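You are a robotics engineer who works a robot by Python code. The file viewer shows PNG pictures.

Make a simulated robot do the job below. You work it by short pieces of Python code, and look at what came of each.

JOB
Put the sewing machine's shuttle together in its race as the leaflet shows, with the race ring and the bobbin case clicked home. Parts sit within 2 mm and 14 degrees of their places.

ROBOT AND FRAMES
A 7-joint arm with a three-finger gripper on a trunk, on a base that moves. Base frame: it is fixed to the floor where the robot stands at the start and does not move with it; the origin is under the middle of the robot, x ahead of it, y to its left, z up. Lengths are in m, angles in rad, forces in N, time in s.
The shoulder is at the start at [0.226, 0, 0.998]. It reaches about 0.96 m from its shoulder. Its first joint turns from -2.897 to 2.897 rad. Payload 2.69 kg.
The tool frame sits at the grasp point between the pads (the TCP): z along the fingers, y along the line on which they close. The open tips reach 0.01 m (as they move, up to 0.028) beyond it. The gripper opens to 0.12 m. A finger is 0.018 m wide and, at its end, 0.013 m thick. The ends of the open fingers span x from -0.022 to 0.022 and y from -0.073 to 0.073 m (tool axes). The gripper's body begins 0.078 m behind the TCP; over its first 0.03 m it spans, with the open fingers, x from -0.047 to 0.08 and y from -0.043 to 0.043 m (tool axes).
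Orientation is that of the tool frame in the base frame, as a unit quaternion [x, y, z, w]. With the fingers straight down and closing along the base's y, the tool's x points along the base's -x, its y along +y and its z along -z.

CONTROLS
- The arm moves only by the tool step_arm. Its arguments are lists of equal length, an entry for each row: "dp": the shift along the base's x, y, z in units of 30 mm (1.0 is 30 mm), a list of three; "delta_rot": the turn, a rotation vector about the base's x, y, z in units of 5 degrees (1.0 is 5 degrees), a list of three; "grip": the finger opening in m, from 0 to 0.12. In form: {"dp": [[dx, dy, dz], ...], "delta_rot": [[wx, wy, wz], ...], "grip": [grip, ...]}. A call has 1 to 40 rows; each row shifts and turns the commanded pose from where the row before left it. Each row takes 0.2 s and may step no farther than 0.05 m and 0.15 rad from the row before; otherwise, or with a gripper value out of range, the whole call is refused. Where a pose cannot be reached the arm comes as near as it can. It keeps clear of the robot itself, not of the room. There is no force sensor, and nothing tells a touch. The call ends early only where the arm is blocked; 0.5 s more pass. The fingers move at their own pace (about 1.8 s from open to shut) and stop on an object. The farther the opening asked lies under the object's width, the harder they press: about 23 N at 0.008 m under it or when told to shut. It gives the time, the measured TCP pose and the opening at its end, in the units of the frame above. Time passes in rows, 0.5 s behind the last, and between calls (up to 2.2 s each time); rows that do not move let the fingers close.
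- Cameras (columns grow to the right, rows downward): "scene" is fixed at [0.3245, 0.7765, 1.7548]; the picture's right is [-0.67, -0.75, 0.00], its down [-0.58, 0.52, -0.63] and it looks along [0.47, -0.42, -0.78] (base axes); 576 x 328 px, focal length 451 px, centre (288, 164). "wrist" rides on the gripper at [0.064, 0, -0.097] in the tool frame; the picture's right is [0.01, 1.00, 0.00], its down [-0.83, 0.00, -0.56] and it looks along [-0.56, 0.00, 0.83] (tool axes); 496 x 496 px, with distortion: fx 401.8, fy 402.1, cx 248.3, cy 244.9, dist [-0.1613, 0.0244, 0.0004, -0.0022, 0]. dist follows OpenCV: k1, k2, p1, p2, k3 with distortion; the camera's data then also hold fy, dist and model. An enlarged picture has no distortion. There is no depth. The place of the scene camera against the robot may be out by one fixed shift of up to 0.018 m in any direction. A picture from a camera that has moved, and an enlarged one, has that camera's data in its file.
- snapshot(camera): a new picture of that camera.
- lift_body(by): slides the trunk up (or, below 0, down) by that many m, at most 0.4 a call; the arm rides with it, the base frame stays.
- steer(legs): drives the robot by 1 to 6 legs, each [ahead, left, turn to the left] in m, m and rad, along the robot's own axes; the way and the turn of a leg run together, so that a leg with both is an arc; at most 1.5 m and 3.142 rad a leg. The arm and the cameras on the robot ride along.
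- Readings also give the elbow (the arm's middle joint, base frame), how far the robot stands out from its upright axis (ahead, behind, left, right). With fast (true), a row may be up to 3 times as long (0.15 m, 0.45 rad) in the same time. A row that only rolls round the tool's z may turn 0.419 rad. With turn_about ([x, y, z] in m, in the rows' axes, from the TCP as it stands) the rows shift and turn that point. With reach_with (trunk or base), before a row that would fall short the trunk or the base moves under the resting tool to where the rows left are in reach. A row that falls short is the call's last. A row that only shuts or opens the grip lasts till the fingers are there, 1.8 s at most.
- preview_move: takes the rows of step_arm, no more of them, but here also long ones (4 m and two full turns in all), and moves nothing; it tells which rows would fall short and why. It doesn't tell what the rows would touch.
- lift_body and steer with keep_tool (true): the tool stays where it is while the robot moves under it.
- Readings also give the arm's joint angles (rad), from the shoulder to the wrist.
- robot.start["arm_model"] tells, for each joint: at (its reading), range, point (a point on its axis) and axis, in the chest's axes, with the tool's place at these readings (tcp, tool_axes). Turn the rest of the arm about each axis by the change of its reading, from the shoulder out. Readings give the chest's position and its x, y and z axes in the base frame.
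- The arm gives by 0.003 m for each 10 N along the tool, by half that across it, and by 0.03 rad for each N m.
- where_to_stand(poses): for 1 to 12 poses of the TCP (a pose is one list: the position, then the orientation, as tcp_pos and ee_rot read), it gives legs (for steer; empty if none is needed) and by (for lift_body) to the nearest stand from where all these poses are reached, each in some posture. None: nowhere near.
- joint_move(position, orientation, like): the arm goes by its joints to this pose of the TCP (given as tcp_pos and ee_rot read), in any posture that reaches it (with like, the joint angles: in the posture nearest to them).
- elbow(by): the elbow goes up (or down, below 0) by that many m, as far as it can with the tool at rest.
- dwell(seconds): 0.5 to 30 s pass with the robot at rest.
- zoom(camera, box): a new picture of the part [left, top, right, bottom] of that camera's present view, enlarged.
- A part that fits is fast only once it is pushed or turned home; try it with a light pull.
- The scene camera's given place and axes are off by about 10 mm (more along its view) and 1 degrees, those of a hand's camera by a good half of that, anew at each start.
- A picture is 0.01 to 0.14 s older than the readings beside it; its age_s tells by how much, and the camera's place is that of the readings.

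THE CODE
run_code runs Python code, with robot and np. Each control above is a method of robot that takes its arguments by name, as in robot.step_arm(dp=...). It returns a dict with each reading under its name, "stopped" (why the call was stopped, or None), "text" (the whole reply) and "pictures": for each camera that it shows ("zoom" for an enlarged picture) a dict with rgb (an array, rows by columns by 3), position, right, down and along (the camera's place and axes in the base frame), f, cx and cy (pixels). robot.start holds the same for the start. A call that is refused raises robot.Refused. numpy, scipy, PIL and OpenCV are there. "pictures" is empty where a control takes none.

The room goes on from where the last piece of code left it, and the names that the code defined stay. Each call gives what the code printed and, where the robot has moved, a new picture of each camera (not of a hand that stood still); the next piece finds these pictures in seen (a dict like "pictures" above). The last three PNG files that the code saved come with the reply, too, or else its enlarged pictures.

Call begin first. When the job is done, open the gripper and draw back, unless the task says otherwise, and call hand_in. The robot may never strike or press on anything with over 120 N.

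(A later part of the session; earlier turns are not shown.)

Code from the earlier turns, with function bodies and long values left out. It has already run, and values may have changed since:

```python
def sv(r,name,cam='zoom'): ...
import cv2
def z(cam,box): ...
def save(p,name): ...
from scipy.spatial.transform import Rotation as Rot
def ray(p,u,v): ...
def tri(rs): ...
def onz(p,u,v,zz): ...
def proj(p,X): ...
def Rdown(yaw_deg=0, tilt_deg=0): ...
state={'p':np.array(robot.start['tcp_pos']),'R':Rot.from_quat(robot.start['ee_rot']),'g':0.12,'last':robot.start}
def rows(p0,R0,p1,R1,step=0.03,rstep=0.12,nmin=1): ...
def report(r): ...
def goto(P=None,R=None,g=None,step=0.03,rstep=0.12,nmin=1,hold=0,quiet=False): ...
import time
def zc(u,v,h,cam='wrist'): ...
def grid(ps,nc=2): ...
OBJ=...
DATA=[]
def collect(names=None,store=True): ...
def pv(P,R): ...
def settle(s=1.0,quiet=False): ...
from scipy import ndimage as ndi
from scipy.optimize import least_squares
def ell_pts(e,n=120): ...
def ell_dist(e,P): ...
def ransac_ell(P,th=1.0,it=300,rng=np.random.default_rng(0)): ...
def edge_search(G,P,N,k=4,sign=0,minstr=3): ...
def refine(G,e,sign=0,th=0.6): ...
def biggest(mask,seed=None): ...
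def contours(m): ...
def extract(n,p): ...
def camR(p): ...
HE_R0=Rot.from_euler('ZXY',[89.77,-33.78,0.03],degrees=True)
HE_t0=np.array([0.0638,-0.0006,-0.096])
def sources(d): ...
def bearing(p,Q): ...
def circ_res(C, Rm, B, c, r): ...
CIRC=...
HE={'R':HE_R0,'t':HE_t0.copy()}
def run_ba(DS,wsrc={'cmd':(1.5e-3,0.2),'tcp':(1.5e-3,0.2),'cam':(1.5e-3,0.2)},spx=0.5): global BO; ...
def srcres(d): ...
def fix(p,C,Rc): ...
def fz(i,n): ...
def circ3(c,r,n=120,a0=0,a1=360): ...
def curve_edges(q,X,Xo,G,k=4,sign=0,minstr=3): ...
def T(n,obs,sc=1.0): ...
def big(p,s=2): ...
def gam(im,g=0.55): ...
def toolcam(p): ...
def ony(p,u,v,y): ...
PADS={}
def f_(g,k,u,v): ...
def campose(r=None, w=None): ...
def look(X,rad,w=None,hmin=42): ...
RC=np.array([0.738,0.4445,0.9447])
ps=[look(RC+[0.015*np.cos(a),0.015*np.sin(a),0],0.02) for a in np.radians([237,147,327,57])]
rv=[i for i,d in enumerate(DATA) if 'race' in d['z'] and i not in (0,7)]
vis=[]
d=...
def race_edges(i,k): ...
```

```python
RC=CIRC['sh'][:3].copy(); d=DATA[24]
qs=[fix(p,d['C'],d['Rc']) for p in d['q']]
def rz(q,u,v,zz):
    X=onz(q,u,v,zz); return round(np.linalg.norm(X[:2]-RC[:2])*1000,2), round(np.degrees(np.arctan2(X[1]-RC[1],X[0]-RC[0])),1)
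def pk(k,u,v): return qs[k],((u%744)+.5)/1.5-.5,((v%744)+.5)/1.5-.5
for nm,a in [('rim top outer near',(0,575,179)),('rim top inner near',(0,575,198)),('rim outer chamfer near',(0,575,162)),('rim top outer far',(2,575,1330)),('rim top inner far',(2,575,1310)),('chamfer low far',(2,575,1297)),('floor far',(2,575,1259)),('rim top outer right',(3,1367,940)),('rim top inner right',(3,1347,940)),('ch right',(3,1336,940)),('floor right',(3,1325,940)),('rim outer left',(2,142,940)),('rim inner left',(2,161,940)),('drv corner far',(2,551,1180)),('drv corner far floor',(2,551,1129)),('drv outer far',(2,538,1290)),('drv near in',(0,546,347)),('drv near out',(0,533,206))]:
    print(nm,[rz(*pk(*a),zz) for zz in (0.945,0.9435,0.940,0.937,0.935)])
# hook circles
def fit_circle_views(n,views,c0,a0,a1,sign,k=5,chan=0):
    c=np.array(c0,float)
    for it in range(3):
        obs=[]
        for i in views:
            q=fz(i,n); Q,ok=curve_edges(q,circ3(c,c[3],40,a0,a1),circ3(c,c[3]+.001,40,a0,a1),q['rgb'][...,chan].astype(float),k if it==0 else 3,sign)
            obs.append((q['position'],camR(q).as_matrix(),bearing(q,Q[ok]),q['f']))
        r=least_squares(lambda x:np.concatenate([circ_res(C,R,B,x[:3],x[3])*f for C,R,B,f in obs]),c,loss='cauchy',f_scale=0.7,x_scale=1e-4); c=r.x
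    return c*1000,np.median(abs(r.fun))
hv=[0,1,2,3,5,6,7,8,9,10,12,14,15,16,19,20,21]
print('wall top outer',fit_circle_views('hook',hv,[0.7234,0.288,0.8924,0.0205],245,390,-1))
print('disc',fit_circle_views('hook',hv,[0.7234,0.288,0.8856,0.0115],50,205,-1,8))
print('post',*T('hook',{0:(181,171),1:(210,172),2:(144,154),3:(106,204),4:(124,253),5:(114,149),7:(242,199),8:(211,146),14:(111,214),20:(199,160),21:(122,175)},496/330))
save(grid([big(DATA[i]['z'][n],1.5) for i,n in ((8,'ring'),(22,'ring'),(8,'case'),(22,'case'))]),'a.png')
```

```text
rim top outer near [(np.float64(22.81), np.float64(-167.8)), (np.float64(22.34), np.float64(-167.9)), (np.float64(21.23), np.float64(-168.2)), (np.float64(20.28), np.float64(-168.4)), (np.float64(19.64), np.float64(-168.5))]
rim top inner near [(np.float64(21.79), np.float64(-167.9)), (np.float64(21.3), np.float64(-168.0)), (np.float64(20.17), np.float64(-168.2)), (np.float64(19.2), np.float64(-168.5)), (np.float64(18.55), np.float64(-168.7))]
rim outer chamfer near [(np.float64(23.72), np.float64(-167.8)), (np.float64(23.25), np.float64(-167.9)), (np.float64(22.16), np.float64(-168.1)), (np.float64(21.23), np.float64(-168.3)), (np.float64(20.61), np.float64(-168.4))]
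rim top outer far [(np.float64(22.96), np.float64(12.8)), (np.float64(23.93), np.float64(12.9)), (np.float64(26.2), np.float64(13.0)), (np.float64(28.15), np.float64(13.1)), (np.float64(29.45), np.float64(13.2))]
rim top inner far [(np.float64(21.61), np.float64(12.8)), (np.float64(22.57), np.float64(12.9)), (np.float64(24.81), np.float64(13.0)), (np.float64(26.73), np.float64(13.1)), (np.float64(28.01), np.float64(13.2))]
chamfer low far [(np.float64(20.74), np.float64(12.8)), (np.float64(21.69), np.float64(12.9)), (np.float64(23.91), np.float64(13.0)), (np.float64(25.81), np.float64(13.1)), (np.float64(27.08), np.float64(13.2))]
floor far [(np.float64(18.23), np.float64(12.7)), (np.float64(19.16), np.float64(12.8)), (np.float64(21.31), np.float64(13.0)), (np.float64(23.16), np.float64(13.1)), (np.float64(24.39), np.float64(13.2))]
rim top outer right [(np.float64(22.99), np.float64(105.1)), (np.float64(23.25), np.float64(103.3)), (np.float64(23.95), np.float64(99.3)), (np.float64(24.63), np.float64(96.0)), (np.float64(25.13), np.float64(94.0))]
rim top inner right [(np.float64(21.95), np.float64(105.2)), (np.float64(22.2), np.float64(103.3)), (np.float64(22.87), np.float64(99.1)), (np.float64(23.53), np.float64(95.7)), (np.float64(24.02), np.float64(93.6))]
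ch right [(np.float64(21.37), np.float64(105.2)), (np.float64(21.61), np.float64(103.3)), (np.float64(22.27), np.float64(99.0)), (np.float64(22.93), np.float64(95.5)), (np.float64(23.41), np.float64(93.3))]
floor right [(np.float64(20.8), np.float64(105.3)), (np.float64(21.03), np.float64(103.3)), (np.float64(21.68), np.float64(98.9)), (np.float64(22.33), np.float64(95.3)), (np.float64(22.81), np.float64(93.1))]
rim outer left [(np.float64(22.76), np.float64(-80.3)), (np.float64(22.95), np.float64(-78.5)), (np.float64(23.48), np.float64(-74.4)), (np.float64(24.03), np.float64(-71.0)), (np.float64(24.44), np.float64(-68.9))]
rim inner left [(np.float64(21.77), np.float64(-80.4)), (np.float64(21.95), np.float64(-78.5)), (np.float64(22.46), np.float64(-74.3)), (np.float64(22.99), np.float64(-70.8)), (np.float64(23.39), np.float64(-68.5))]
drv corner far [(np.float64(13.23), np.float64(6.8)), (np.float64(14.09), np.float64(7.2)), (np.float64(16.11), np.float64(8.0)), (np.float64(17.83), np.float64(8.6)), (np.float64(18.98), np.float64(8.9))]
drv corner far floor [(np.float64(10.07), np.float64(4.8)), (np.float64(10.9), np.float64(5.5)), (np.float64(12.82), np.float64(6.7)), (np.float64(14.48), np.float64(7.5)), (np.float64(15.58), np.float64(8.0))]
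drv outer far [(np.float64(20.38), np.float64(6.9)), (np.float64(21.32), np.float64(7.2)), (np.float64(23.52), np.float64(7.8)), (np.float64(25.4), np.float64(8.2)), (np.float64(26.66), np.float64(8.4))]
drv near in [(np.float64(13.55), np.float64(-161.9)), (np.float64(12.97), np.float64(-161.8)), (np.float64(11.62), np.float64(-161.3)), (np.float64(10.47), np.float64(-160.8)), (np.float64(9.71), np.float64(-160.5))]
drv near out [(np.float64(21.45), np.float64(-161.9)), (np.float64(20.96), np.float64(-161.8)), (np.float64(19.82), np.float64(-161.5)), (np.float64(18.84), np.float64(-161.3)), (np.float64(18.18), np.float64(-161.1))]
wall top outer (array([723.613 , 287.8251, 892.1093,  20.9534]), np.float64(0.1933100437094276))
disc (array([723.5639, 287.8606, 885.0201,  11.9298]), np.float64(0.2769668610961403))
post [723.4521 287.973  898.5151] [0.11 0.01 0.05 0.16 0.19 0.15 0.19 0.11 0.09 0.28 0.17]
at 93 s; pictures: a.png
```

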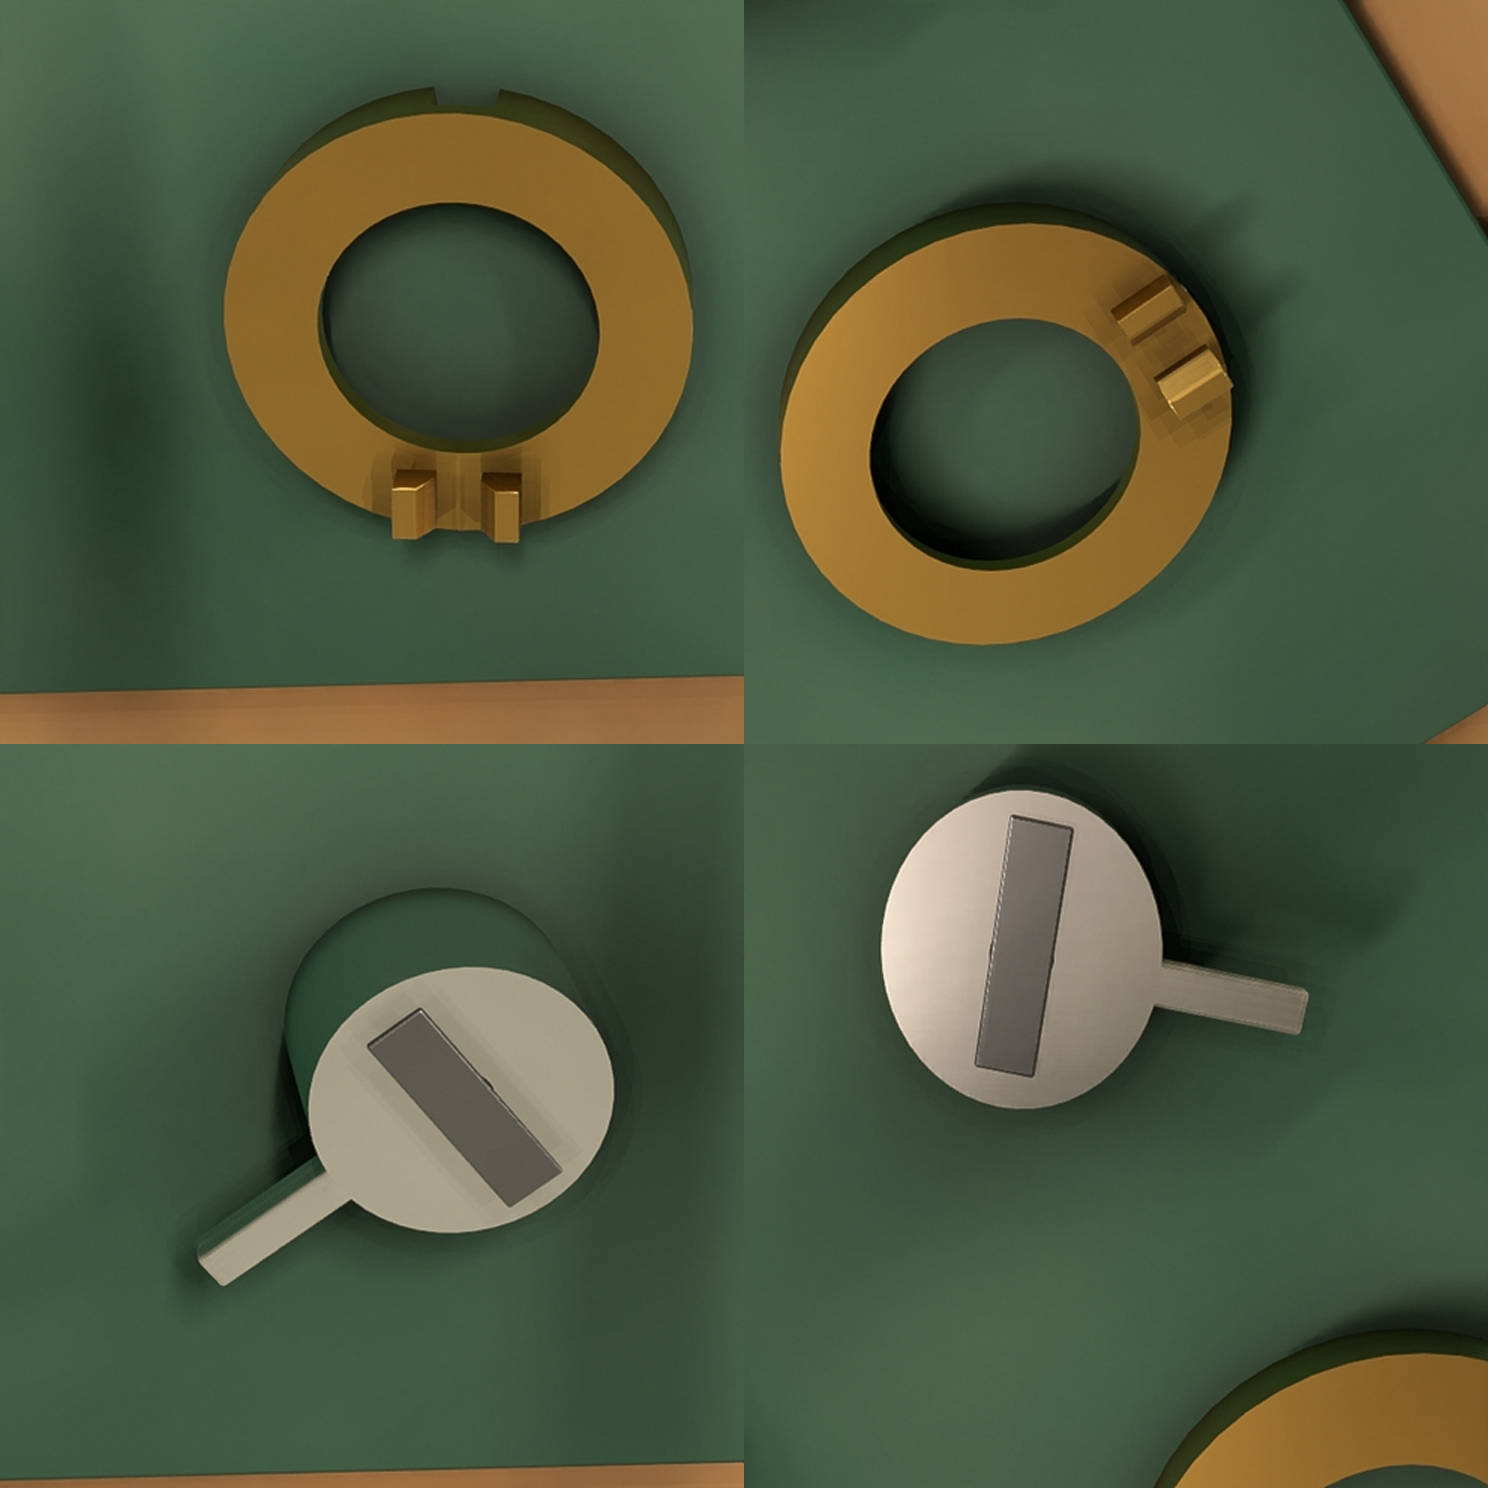

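```python
def arc(r,zz,a0,a1,sign,n=None,chan='R',c=(0,0)):
    n=n or max(6,int(abs(a1-a0)/360*2*np.pi*r/0.8))
    t=np.radians(np.linspace(a0,a1,n,endpoint=abs(a1-a0)<360)); o=np.c_[np.cos(t),np.sin(t),0*t]
    return dict(X=(o*r+[c[0],c[1],zz])/1000,T=np.c_[-np.sin(t),np.cos(t),0*t],O=o,sign=sign,chan=chan)
def seg(a,b,out,sign,n=None,chan='R'):
    a=np.array(a,float);b=np.array(b,float); n=n or max(5,int(np.linalg.norm(b-a)/0.5)); t=np.linspace(0,1,n)[:,None]
    return dict(X=(a+(b-a)*t)/1000,T=np.tile((b-a)/np.linalg.norm(b-a),(n,1)),O=np.tile(out,(n,1)).astype(float),sign=sign,chan=chan)
def chanimg(p,ch):
    I=p['rgb'].astype(float)
    if ch=='R': return I[...,0]
    if ch=='B': return I[...,2]
    if ch=='L': return I.mean(2)
    if ch=='RB': return (I[...,0]-I[...,2])/(I[...,0]+I[...,2]+10)*200
    if ch=='RGB': return I
def fingermask(p):
    I=ndi.gaussian_filter(p['rgb'].astype(float),(1,1,0)); R_,G_,B_=I[...,0],I[...,1],I[...,2]
    m=((B_>G_+3)&(R_>G_+3))|((G_>R_+4)&(R_>0.85*G_)&(G_>B_+10)&(G_>95))
    return ndi.binary_dilation(ndi.binary_opening(m,iterations=3),iterations=4)
def fitpose(pics,model,p0,R0,srot=(0.1,0.1,0.1),spos=(3,3,3),coarse=1.5,ks=(1.0,0.5,0.3,0.2,0.2),verbose=True,usemask=True):
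    # pose of the model in the TOOL frame; srot about the model's own axes
    qs=[toolcam(p) for p in pics]; p=np.array(p0,float); R=R0; masks=[fingermask(q) if usemask else np.zeros(q['rgb'].shape[:2],bool) for q in qs]
    imgs=[{c['chan']:chanimg(q,c['chan']) for c in model} for q in qs]
    def geo(q,c,p,R):
        X=R.apply(c['X'])+p; P=proj(q,X); Tn=proj(q,X+R.apply(c['T'])*1e-4)-P; N=np.c_[Tn[:,1],-Tn[:,0]]; N/=np.linalg.norm(N,axis=1)[:,None]
        N*=np.sign(((proj(q,X+R.apply(c['O'])*1e-4)-P)*N).sum(1)+1e-12)[:,None]; return P,N
    if coarse:
        gr=[{ch:[ndi.gaussian_filter(G if G.ndim==2 else G.mean(2),2.0,order=o) for o in ((0,1),(1,0))] for ch,G in im.items()} for im in imgs]
        best=(-1e9,None); st=np.arange(-coarse,coarse+1e-6,0.2)/1000; M=HE['R'].as_matrix()
        pre=[[geo(q,c,p,R) for c in model] for q in qs]; dep=(p-HE['t'])@M[:,2]
        for a in st:
            for b in st:
                sc=0
                for q,g_,pr,mk in zip(qs,gr,pre,masks):
                    sh=np.array([a,b])*q['f']/dep
                    for c,(P,N) in zip(model,pr):
                        Pi=np.round(P+sh).astype(int); ok=(Pi.min(1)>=0)&(Pi.max(1)<496); Pi=Pi[ok]; gx,gy=g_[c['chan']]
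                        v=gx[Pi[:,1],Pi[:,0]]*N[ok,0]+gy[Pi[:,1],Pi[:,0]]*N[ok,1]; v=v*c['sign'] if c['sign'] else abs(v)
                        sc+=(np.clip(v,-3,3)*~mk[Pi[:,1],Pi[:,0]]).sum()
                if sc>best[0]: best=(sc,a*M[:,0]+b*M[:,1])
        p=p+best[1]; ks=ks[1:]
    for k in ks:
        obs=[]
        for j,(q,im,mk) in enumerate(zip(qs,imgs,masks)):
            pxmm=q['f']/((p-HE['t'])@q['along'])/1000
            for c in model:
                P,N=geo(q,c,p,R); Q,ok=edge_search(im[c['chan']],P,N,max(2,round(k*pxmm)),c['sign'],c.get('minstr',2.5))
                Pi=np.clip(np.round(Q).astype(int),0,495); ok&=~mk[Pi[:,1],Pi[:,0]]
                if ok.any(): obs.append((j,c['X'][ok],Q[ok],N[ok],pxmm))
        def f(x):
            Rn=R0*Rot.from_rotvec(np.radians(x[3:])); pn=np.array(p0)+x[:3]/1000
            return np.concatenate([((proj(qs[j],Rn.apply(X)+pn)-Q)*N).sum(1)/s/0.08 for j,X,Q,N,s in obs])
        x=np.r_[(p-p0)*1000,np.degrees((R0.inv()*R).as_rotvec())]
        for it in range(8):
            r=f(x); J=np.stack([(f(x+1e-3*e)-r)/1e-3 for e in np.eye(6)],1); w=1/(1+(r/max(1.0,k*4))**2)*0.25
            Pm=np.diag(1/np.r_[spos,srot]**2.); H=J.T@(J*w[:,None])+Pm; x=x-np.linalg.solve(H,J.T@(w*r)+Pm@x)
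        p=np.array(p0)+x[:3]/1000; R=R0*Rot.from_rotvec(np.radians(x[3:]))
    r=f(x)*0.08; sd=np.sqrt(np.diag(np.linalg.inv(H)))
    vis=[]
    for j,q in enumerate(qs):
        im=big(gam(q['rgb'],0.75),2).copy()
        for c in model:
            for P in proj(q,R.apply(c['X'])+p): cv2.circle(im,tuple(int(round(v*2+0.5)) for v in P),1,(255,0,0),-1)
        for jj,X,Q,N,s in obs:
            if jj==j:
                for P in Q: cv2.circle(im,tuple(int(round(v*2+0.5)) for v in P),1,(0,255,255),-1)
        vis.append(im)
    if verbose: print('  fit: n',len(r),'inl',(abs(r)<0.08).sum(),'med',np.median(abs(r)).round(3),'dx',x.round(2),'sd',sd.round(2))
    return p,R,vis
def toolpose():
    w=robot.snapshot(camera='wrist')['pictures']['wrist']; C,Rc=campose(w=w); Rt=Rc*HE['R'].inv(); return C-Rt.apply(HE['t']),Rt,w
def lookt(w,Xt,rad):
    q=toolcam(w); u,v=proj(q,Xt)[0]; dep=(np.array(Xt)-HE['t'])@q['along']
    return zc(u,v,min(248,max(42,rad*402/dep)))
def Rz(a): return Rot.from_euler('z',a,degrees=True)
def locate(model,X,yaw,rad,syaw=0.1,cen=(0,0,0),coarse=2.0,ctx=None,**kw):
    Tp,Rt,w=ctx or toolpose(); p0=Rt.inv().apply(np.array(X)-Tp); R0=Rt.inv()*Rz(yaw)
    pic=lookt(w,p0+R0.apply(cen),rad)
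    p,R,vis=fitpose([pic],model,p0,R0,srot=(0.1,0.1,syaw),coarse=coarse,**kw)
    return p,R,vis[0]
ZM=0.8833
HOOK=[arc(20.95,8.8,30,176,-1),arc(11.93,1.72,186,354,-1),seg((-20,0,1.72),(-12.6,0,1.72),(0,-1,0),-1),seg((12.6,0,1.72),(20,0,1.72),(0,-1,0),-1)]
HK=np.array([0.7236,0.28785,ZM]); HKYAW=217.9
Rp=Rdown(-142.1)
P=HK+Rp.apply([0,0.0089,0]); P[2]=0.96
print(P,pv(P,Rp))
goto((0.73,0.40,1.02),Rdown(0),quiet=True)
goto((P[0],P[1],1.0),Rp,g=0.033,quiet=True)
r=goto(P); r=settle(); print(r['joint angles'])
p,R,v=locate(HOOK,HK,HKYAW,0.03,syaw=2); print(p*1000,(Rdown(0).inv()*R).as_euler('xyz',degrees=True)); save(v,'a.png')
```

```text
[0.7291 0.2808 0.96  ] every row is in reach
tcp [0.7328 0.2822 0.9573] err mm [ 3.7329  1.3728 -2.7   ] roterr deg [-0.04  0.11 -0.09] grip 0.0325 stopped None
tcp [0.7329 0.282  0.9573] err mm [ 3.8329  1.1728 -2.7   ] roterr deg [0.03 0.25 0.02] grip 0.0325 stopped None
[0.695, 1.977, -1.464, 1.567, -1.159, 1.672, 0.258]
  fit: n 135 inl 111 med 0.038 dx [-2.12 -0.84  3.86  0.01  0.03  1.  ] sd [0.09 0.02 0.2  0.1  0.09 0.13]
[ -4.9005 -11.1805  78.3568] [0.2247 0.1829 1.0245]
at 100 s; pictures: scene, wrist, a.png
```

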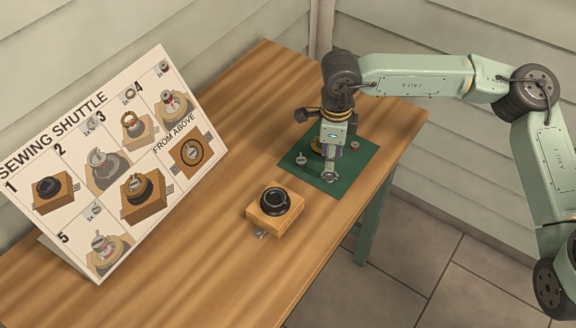

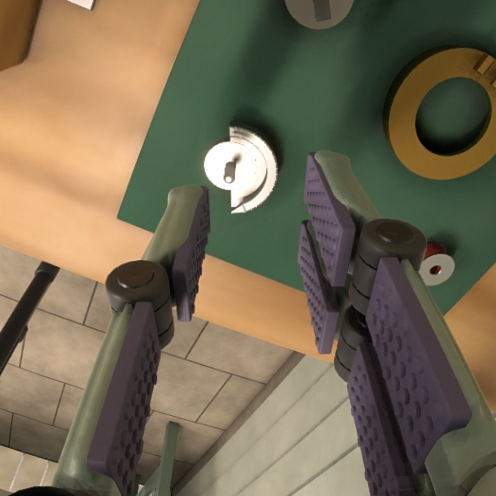

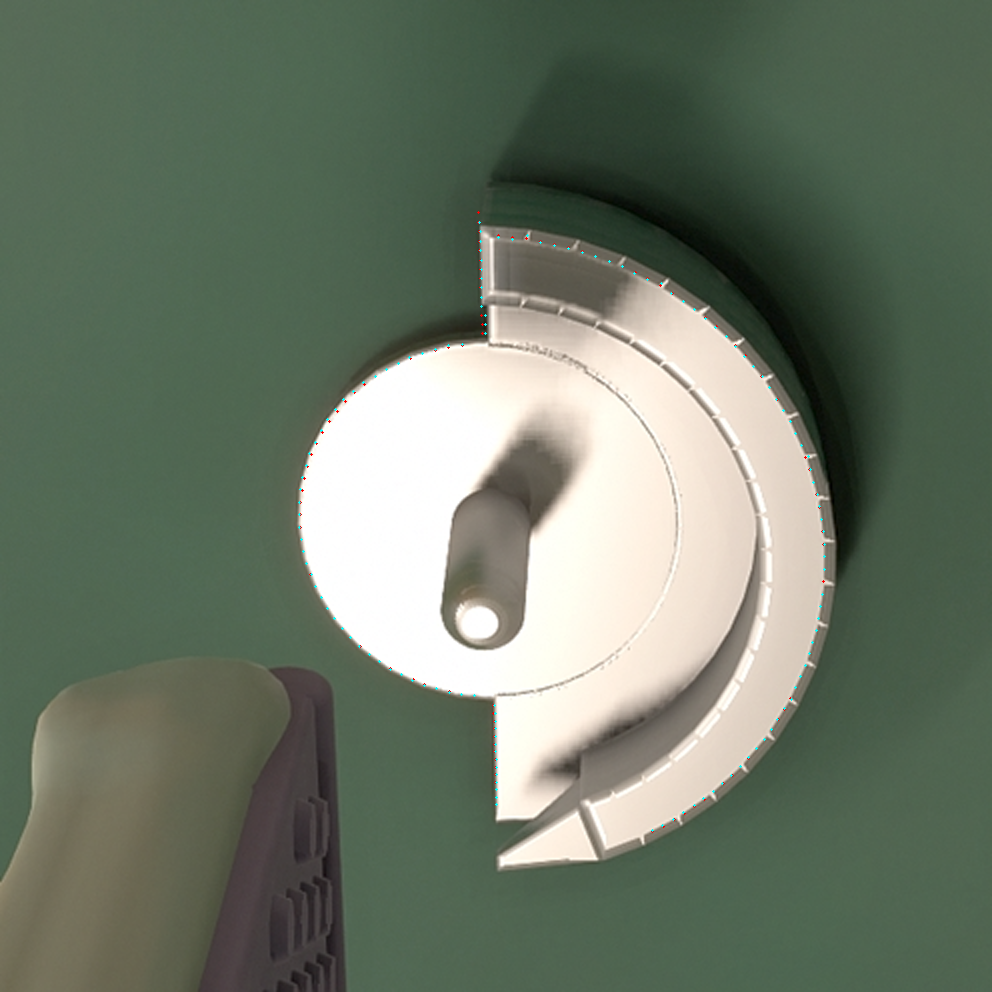

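```python
def wmodel(name):
    if name=='ring': c=CIRC['ring']*1000; return [arc(c[3],c[2],30,355,-1,c=c[:2]),arc(c[4],c[2],0,360,1,c=c[:2])],c[:3]/1000,0.034
    if name in('case','bobbin'): c=CIRC[name]*1000; return [arc(c[3],c[2],0,360,-1,c=c[:2])],c[:3]/1000,0.017
    if name=='hook':
        out=[]
        for c in HOOK[1:]:
            c=dict(c); c['X']=Rz(HKYAW).apply(c['X'])+HK; c['T']=Rz(HKYAW).apply(c['T']); c['O']=Rz(HKYAW).apply(c['O']); out.append(c)
        return out,HK+[0,0,0.004],0.026
    return WM[name]
WM={}
def localize(names,coarse=2.0,verbose=True,ctx=None,srot=0.08,guess=None):
    Tp,Rt,w=ctx or toolpose(); model=[];pics=[]; T0=Tp
    if guess is not None: Tp=np.array(guess)
    for n in names:
        m,c,rad=wmodel(n); ct=Rt.inv().apply(c-Tp); u,v=proj(toolcam(w),ct)[0]
        if not(-10<u<506 and -10<v<506): continue
        pics.append(lookt(w,ct,rad)); model+=m
    o=np.mean([wmodel(n)[1] for n in names[:1]],0)
    model=[dict(c,X=c['X']-o) for c in model]
    p,R,vis=fitpose(pics,model,Rt.inv().apply(o-Tp),Rt.inv(),srot=(srot,)*3,spos=(1.5,1.5,1.5),coarse=coarse,verbose=verbose)
    Rw=R.inv(); Tw=o-Rw.apply(p)
    if verbose: print('  vis',(Tw*1000).round(2),'-cmd',((Tw-state['p'])*1000).round(2),'-read',((Tw-T0)*1000).round(2),'rot-cmd',np.degrees((Rw*state['R'].inv()).as_rotvec()).round(2))
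    state['vis']=vis; state['pics']=pics
    return Tw,Rw
t=time.time()
NM=['hook','ring','case','bobbin']
Tw,Rw=localize(NM); print(time.time()-t)
save(grid([cv2.resize(v,(744,744),interpolation=cv2.INTER_AREA) for v in state['vis']]),'a.png')
for dlt in ([-1,0,0],[-1,0,0],[0,-1,0],[0.3,0,0],[0,0.3,0],[0,0,-5]):
    goto(state['p']+np.array(dlt)/1000,hold=1); T2,R2=localize(NM); print(dlt,((T2-Tw)*1000).round(2)); Tw=T2
```

```text
fit: n 489 inl 470 med 0.018 dx [-0.44 -0.45  0.19 -0.04  0.05  0.02] sd [0.02 0.02 0.07 0.03 0.04 0.01]
  vis [733.04 281.16 957.95] -cmd [ 3.97  0.33 -2.05] -read [ 0.57 -0.14  0.19] rot-cmd [ 0.11  0.21 -0.04]
7.210797071456909
tcp [0.7318 0.2819 0.9582] err mm [ 3.7329  1.0728 -1.8   ] roterr deg [-0.04  0.11  0.02] grip 0.0325 stopped None
  fit: n 439 inl 407 med 0.02 dx [-0.22  0.13 -0.69 -0.11 -0.03  0.02] sd [0.04 0.02 0.07 0.03 0.05 0.02]
  vis [731.66 281.06 957.9 ] -cmd [ 3.6   0.24 -2.1 ] -read [ 0.12  0.1  -0.71] rot-cmd [ 0.09  0.2  -0.03]
[-1, 0, 0] [-1.37 -0.1  -0.04]
tcp [0.7312 0.2803 0.959 ] err mm [ 4.1329 -0.5272 -1.    ] roterr deg [0.03 0.25 0.02] grip 0.0325 stopped None
  fit: n 437 inl 413 med 0.023 dx [-0.69 -0.06 -0.24 -0.12  0.06  0.05] sd [0.04 0.02 0.07 0.03 0.05 0.02]
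  vis [731.56 281.05 959.21] -cmd [ 4.49  0.22 -0.79] -read [ 0.5   0.22 -0.25] rot-cmd [ 0.11  0.21 -0.04]
[-1, 0, 0] [-0.1  -0.02  1.31]
tcp [0.7308 0.2792 0.9596] err mm [ 3.7329 -0.6272 -0.4   ] roterr deg [-0.04  0.11  0.02] grip 0.0325 stopped None
  fit: n 439 inl 412 med 0.023 dx [ 0.24  0.74  0.32 -0.1   0.02  0.01] sd [0.03 0.02 0.07 0.03 0.05 0.02]
  vis [730.21 279.54 959.2 ] -cmd [ 3.14 -0.28 -0.8 ] -read [-0.67  0.31  0.31] rot-cmd [ 0.12  0.2  -0.03]
[0, -1, 0] [-1.35 -1.5  -0.01]
tcp [0.7294 0.2799 0.9592] err mm [ 2.0329  0.0728 -0.8   ] roterr deg [-0.04  0.11  0.02] grip 0.0325 stopped None
  fit: n 432 inl 411 med 0.019 dx [-0.07 -0.01  0.7  -0.08  0.01  0.02] sd [0.03 0.02 0.07 0.03 0.05 0.02]
  vis [730.64 279.3  959.73] -cmd [ 3.28 -0.53 -0.27] -read [ 0.04 -0.08  0.69] rot-cmd [ 0.09  0.22 -0.03]
[0.3, 0, 0] [ 0.44 -0.25  0.53]
tcp [0.7295 0.2798 0.959 ] err mm [ 2.1329 -0.3272 -1.    ] roterr deg [-0.04  0.11  0.02] grip 0.0325 stopped None
  fit: n 433 inl 412 med 0.02 dx [-0.07  0.02  0.73 -0.09  0.01  0.02] sd [0.03 0.02 0.07 0.03 0.05 0.02]
  vis [730.66 279.16 959.57] -cmd [ 3.29 -0.96 -0.43] -read [ 0.03 -0.06  0.72] rot-cmd [ 0.1   0.23 -0.04]
[0, 0.3, 0] [ 0.01 -0.13 -0.16]
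tcp [0.7302 0.2791 0.9545] err mm [ 2.8329 -1.0272 -0.5   ] roterr deg [-0.04  0.11  0.02] grip 0.0325 stopped None
  fit: n 433 inl 415 med 0.018 dx [-0.38 -0.02 -1.17 -0.09  0.01  0.05] sd [0.03 0.02 0.07 0.03 0.05 0.02]
  vis [730.66 279.3  954.5 ] -cmd [ 3.3  -0.83 -0.5 ] -read [ 0.29  0.11 -1.18] rot-cmd [ 0.09  0.24 -0.03]
[0, 0, -5] [ 0.    0.14 -5.07]
at 104 s; pictures: scene, wrist, a.png
```

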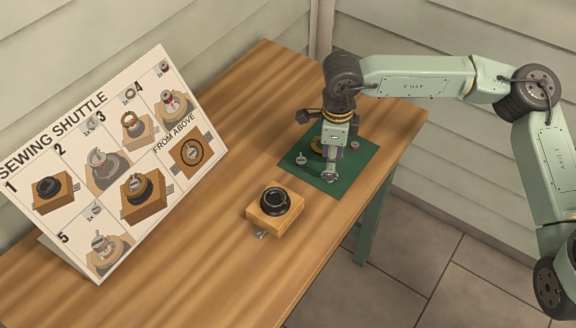

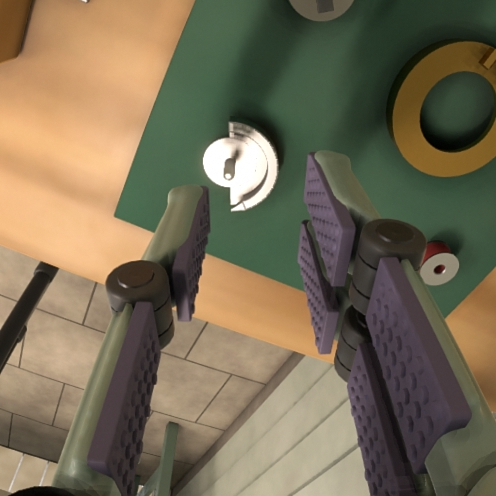

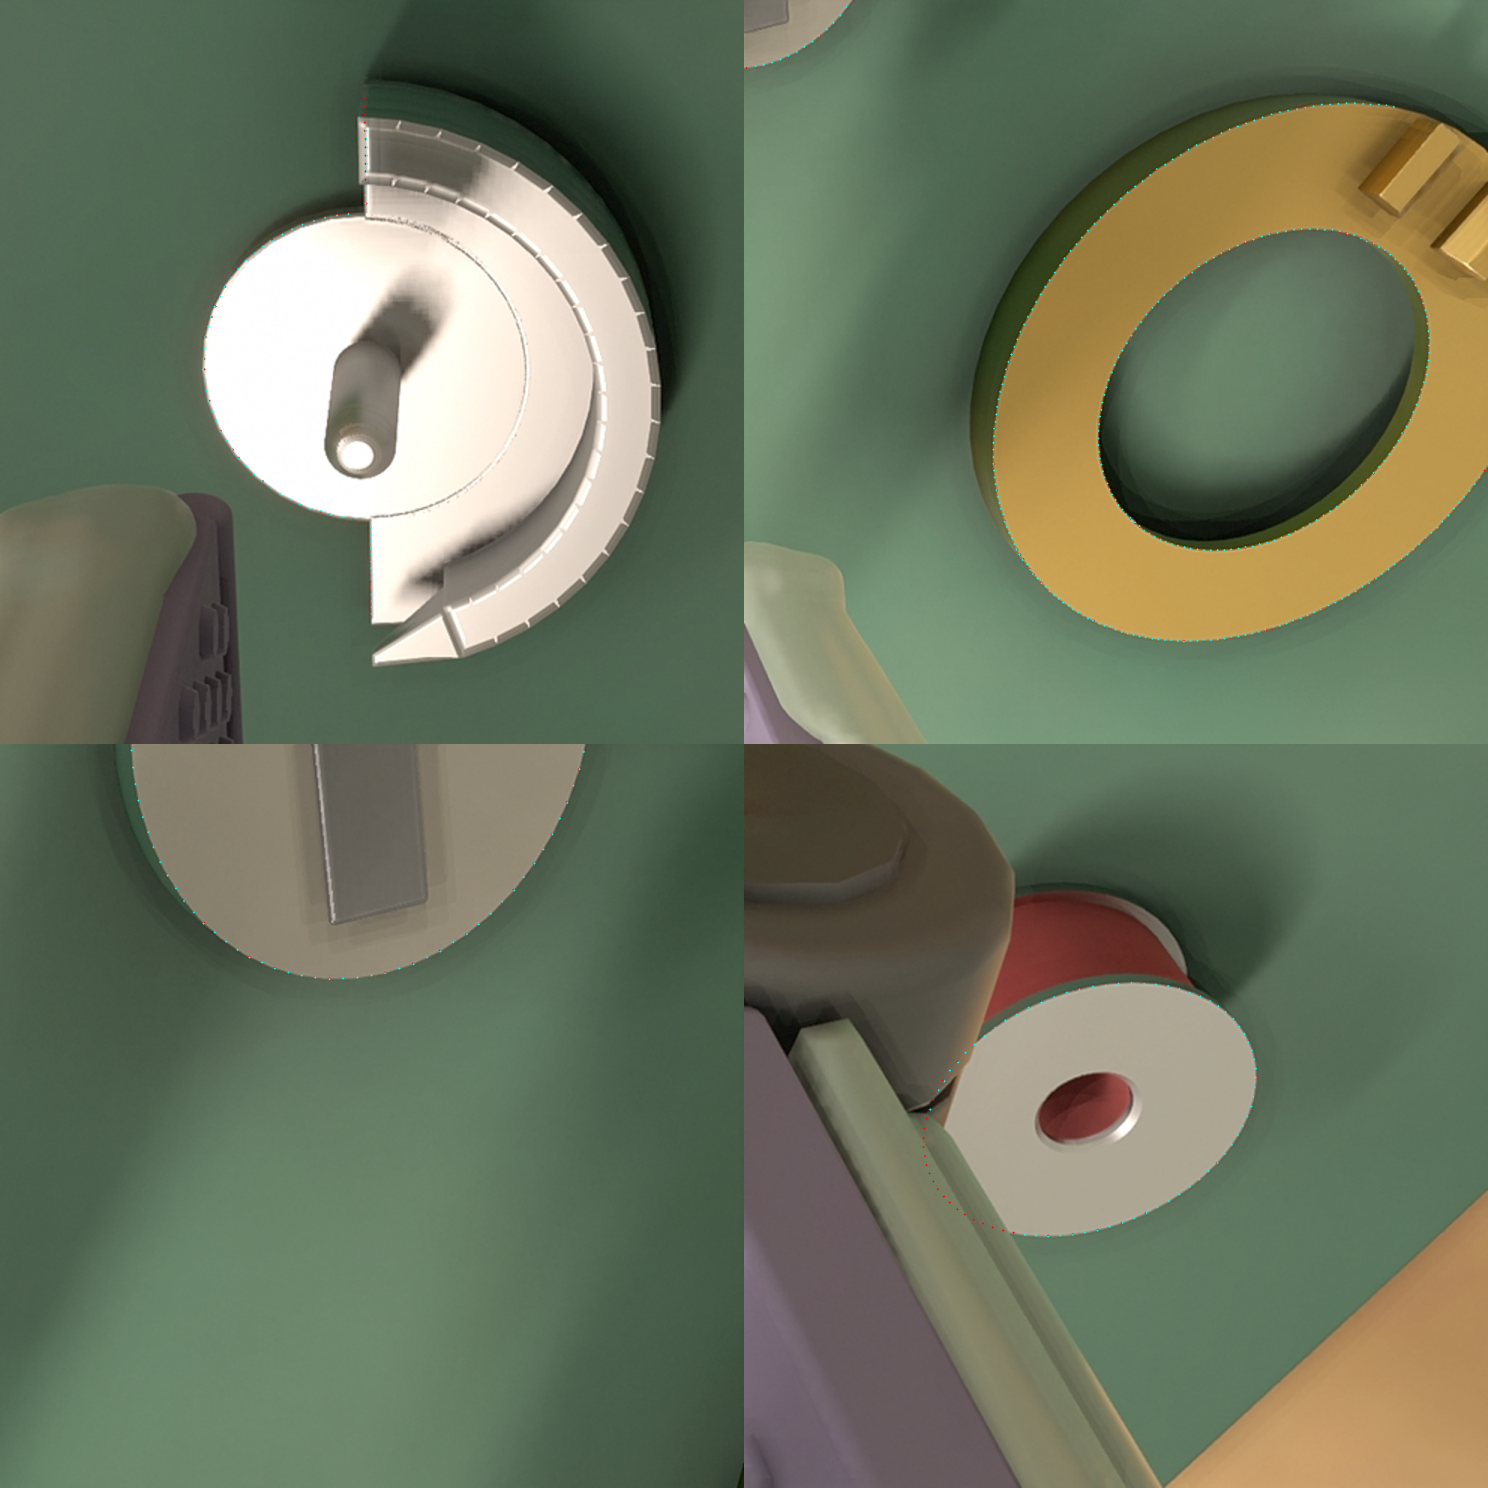

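```python
NM2=['ring','bobbin']
def test(dlt,**kw):
    global Tw
    r=goto(state['p']+np.array(dlt)/1000,quiet=True,**kw); T2,R2=localize(NM2,verbose=False)
    print(dlt,'moved',((T2-Tw)*1000).round(2),'vis-cmd',((T2-state['p'])*1000).round(2),'tcp-vis',((np.array(r['tcp_pos'])-T2)*1000).round(2),'chest',r['chest position'],r['joint angles']); Tw=T2
Tw,_=localize(NM2,verbose=False)
for k in range(3): test([0,0,0])
for k in range(4): test([-0.5,0,0])
for k in range(3): test([0,0.5,0],hold=4)
for k in range(3): test([0,0,-3],nmin=3)
for k in range(3): test([0,0,3],nmin=1)
```

```text
[0, 0, 0] moved [ 0.02 -0.02  0.13] vis-cmd [ 3.3  -0.85 -0.54] tcp-vis [-0.47 -0.18  0.14] chest [0.1164, 0.2001, 0.9978] [0.705, 1.974, -1.464, 1.583, -1.161, 1.667, 0.264]
[0, 0, 0] moved [ 0.01 -0.    0.08] vis-cmd [ 3.31 -0.85 -0.46] tcp-vis [-0.38 -0.17  0.16] chest [0.1164, 0.2001, 0.9978] [0.705, 1.974, -1.464, 1.583, -1.161, 1.667, 0.264]
[0, 0, 0] moved [-0.06 -0.02 -0.05] vis-cmd [ 3.26 -0.88 -0.51] tcp-vis [-0.42 -0.15  0.21] chest [0.1164, 0.2001, 0.9978] [0.705, 1.974, -1.464, 1.583, -1.161, 1.667, 0.264]
[-0.5, 0, 0] moved [-0.73  0.67  0.97] vis-cmd [ 3.03 -0.21  0.46] tcp-vis [-0.69 -0.12 -0.16] chest [0.1164, 0.2001, 0.9978] [0.705, 1.976, -1.463, 1.585, -1.159, 1.667, 0.265]
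[-0.5, 0, 0] moved [-0.15  0.15 -0.8 ] vis-cmd [ 3.38 -0.05 -0.33] tcp-vis [-0.24  0.83  0.43] chest [0.1164, 0.2001, 0.9978] [0.705, 1.974, -1.463, 1.587, -1.161, 1.667, 0.265]
[-0.5, 0, 0] moved [-0.7  -0.78 -0.22] vis-cmd [ 3.18 -0.83 -0.55] tcp-vis [-1.24  1.8   0.65] chest [0.1164, 0.2001, 0.9978] [0.707, 1.974, -1.463, 1.59, -1.161, 1.665, 0.265]
[-0.5, 0, 0] moved [-1.47  0.07 -0.07] vis-cmd [ 2.2  -0.76 -0.62] tcp-vis [ 0.03  0.33 -0.18] chest [0.1163, 0.2001, 0.9978] [0.71, 1.976, -1.461, 1.595, -1.159, 1.665, 0.269]
[0, 0.5, 0] moved [0.71 0.75 0.14] vis-cmd [ 2.92 -0.51 -0.48] tcp-vis [ 0.62  0.58 -0.22] chest [0.1164, 0.2001, 0.9978] [0.707, 1.976, -1.461, 1.592, -1.159, 1.665, 0.269]
[0, 0.5, 0] moved [-0.1   1.42 -0.14] vis-cmd [ 2.82  0.41 -0.62] tcp-vis [-1.09  1.26  0.62] chest [0.1164, 0.2001, 0.9978] [0.705, 1.976, -1.463, 1.592, -1.159, 1.665, 0.271]
[0, 0.5, 0] moved [-0.02  0.02  0.01] vis-cmd [ 2.79 -0.07 -0.61] tcp-vis [-1.16  1.24  0.61] chest [0.1164, 0.2001, 0.9978] [0.705, 1.976, -1.463, 1.592, -1.159, 1.665, 0.271]
[0, 0, -3] moved [-0.6  -0.75 -2.41] vis-cmd [ 2.2  -0.82 -0.02] tcp-vis [-0.66 -0.21  0.92] chest [0.1163, 0.2, 0.9978] [0.709, 1.972, -1.464, 1.599, -1.162, 1.66, 0.272]
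[0, 0, -3] moved [ 0.48  0.48 -2.81] vis-cmd [ 2.67 -0.34  0.18] tcp-vis [-0.34  0.91 -0.58] chest [0.1164, 0.2001, 0.9978] [0.707, 1.969, -1.468, 1.6, -1.164, 1.656, 0.274]
[0, 0, -3] moved [-0.02  0.01 -3.34] vis-cmd [ 2.66 -0.33 -0.17] tcp-vis [-0.22 -0.3  -0.03] chest [0.1164, 0.2001, 0.9978] [0.707, 1.965, -1.471, 1.604, -1.169, 1.653, 0.276]
[0, 0, 3] moved [-0.61  0.56  2.8 ] vis-cmd [ 2.04  0.23 -0.37] tcp-vis [-0.31  0.94 -0.33] chest [0.1164, 0.2001, 0.9978] [0.707, 1.969, -1.468, 1.604, -1.166, 1.655, 0.278]
[0, 0, 3] moved [-0.22  0.05  3.33] vis-cmd [ 1.82  0.28 -0.04] tcp-vis [ 0.71  0.79 -0.16] chest [0.1163, 0.2001, 0.9978] [0.707, 1.972, -1.464, 1.599, -1.161, 1.66, 0.276]
[0, 0, 3] moved [0.71 0.8  3.01] vis-cmd [ 2.53  1.08 -0.03] tcp-vis [-0.7   1.39  0.33] chest [0.1163, 0.2001, 0.9978] [0.702, 1.976, -1.463, 1.59, -1.159, 1.665, 0.272]
at 114 s; pictures: scene, wrist, 462_zoom.png, 465_zoom.png, 466_zoom.png
```

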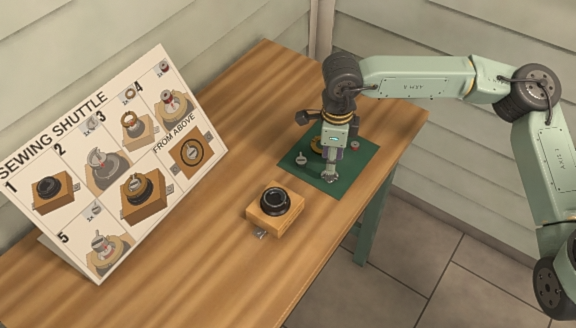

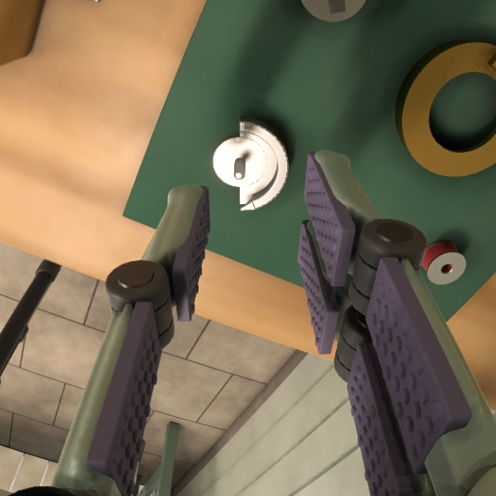

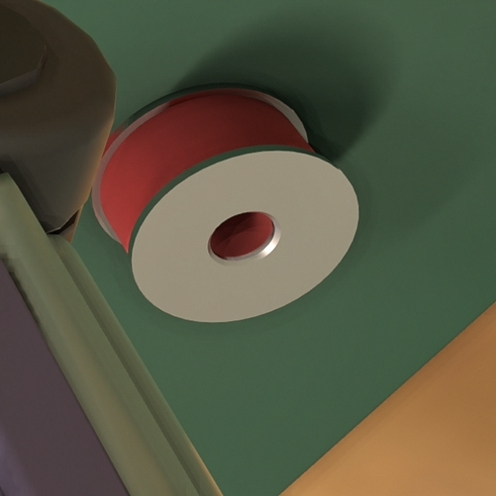

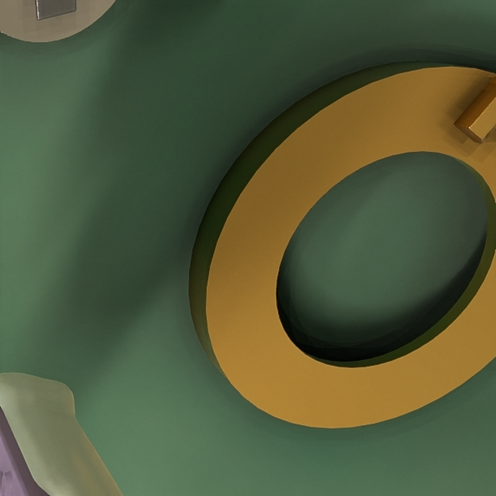

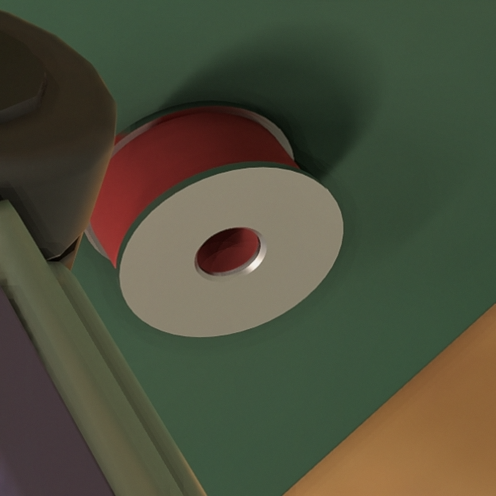

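```python
def lift(mm,quiet=True):
    r=robot.lift_body(by=mm/1000); state['p']=state['p']+[0,0,mm/1000]; state['last']=r
    if r['stopped']: print(r['text'])
    return r
for mm in (-3,-3,-1,-8,15):
    r=lift(mm); T2,R2=localize(NM2,verbose=False)
    print(mm,'moved',((T2-Tw)*1000).round(2),'vis-cmd',((T2-state['p'])*1000).round(2),'chest',r['chest position'],r['joint angles'],r['clock']); Tw=T2
test([0,0,0]); test([0,0,0.05])
```

```text
-3 moved [ 0.02  0.04 -2.74] vis-cmd [2.55 1.12 0.24] chest [0.1146, 0.1987, 0.9943] [0.702, 1.974, -1.457, 1.59, -1.161, 1.67, 0.274] 115.1
-3 moved [ 0.01 -0.12 -2.74] vis-cmd [2.56 1.   0.5 ] chest [0.1155, 0.2008, 0.9913] [0.702, 1.972, -1.456, 1.588, -1.161, 1.672, 0.274] 116.0
-1 moved [-0.14  0.16 -0.98] vis-cmd [2.42 1.16 0.52] chest [0.1155, 0.2008, 0.9914] [0.702, 1.972, -1.457, 1.59, -1.162, 1.67, 0.276] 116.4
-8 moved [-0.02  0.07 -7.41] vis-cmd [2.4  1.23 1.11] chest [0.1155, 0.2006, 0.9815] [0.702, 1.979, -1.459, 1.588, -1.155, 1.669, 0.272] 117.2
15 moved [ 0.25 -0.26 13.96] vis-cmd [2.65 0.97 0.07] chest [0.1152, 0.1999, 0.9965] [0.702, 1.976, -1.456, 1.587, -1.157, 1.674, 0.272] 118.0
[0, 0, 0] moved [-0.09  0.13  0.45] vis-cmd [2.56 1.1  0.51] tcp-vis [ 0.87 -0.02  0.59] chest [0.115, 0.1999, 0.9965] [0.7, 1.977, -1.456, 1.585, -1.157, 1.674, 0.272]
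[0, 0, 0.05] moved [ 0.05 -0.02 -0.09] vis-cmd [2.61 1.08 0.38] tcp-vis [ 0.92 -0.01  0.67] chest [0.1151, 0.1999, 0.9965] [0.7, 1.977, -1.456, 1.585, -1.157, 1.674, 0.272]
at 119 s; pictures: scene, wrist, 491_zoom.png, 494_zoom.png, 495_zoom.png
```

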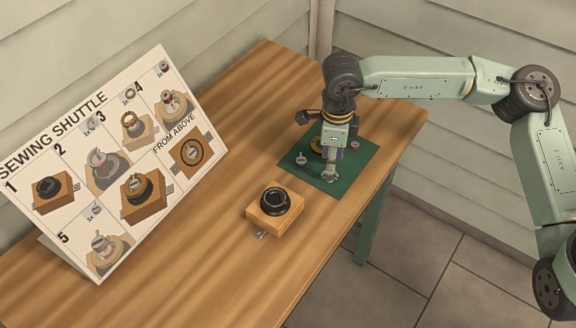

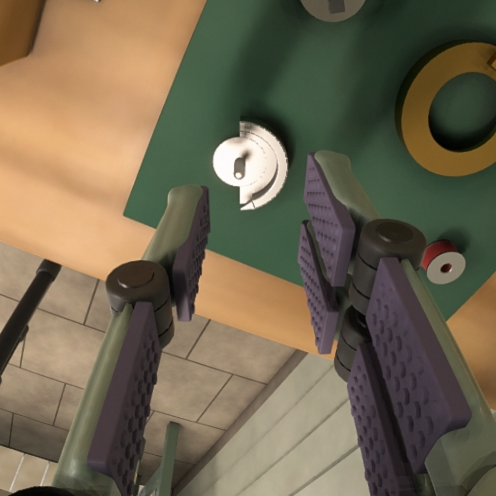

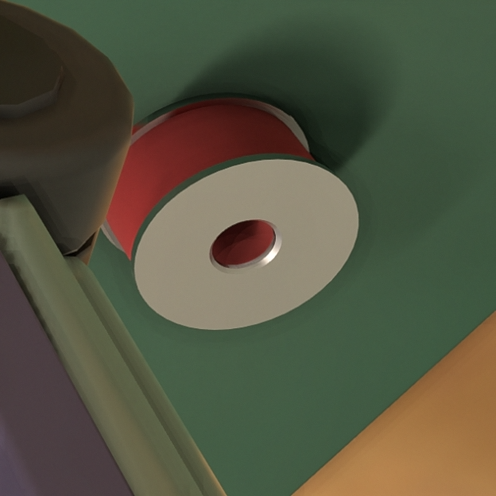

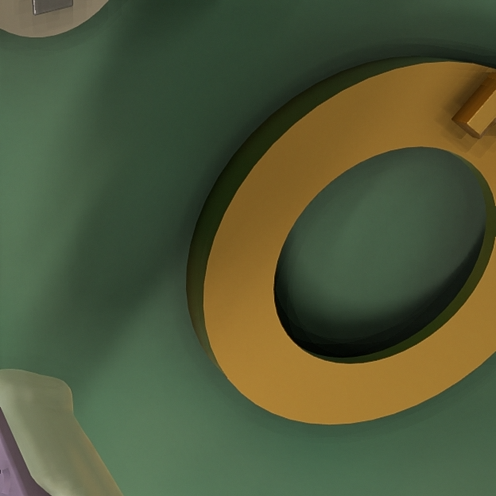

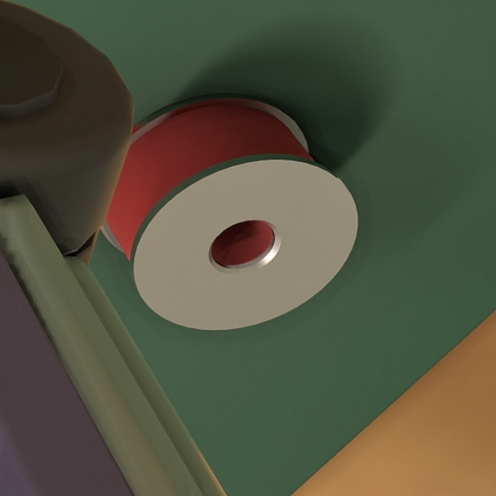

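```python
def onx(p,u,v,x):
    o,d=ray(toolcam(p),u,v); return (o+d*(x-o[0])/d[0])*1000
print('0.06',onx(PADS[0.06][1],408/1.5,84/1.5,0.0088),onx(PADS[0.06][2],(1066-744)/1.5,78/1.5,0.0217))
print('0.12',onx(PADS[0.12][1],392/1.5,(924-744)/1.5,0.0088),onx(PADS[0.12][2],(1258-744)/1.5,(802-744)/1.5,0.0217))
ps=[]
for g in (0.024,0.033):
    goto(g=g,quiet=True); r=settle(0.5,True); print(r['grip_width'])
    ps+= [z('wrist',[150,170,234,254]),z('wrist',[280,135,364,219])]
TIP=ps
save(grid([big(p,1.5) for p in ps]),'a.png')
```

```text
0.06 [  8.8    -31.3198  26.1929] [21.7    31.3619 26.5499]
0.12 [  8.8    -61.5878   9.3513] [21.7    61.7541  9.7591]
0.0238
0.0322
at 121 s; pictures: scene, wrist, a.png
```

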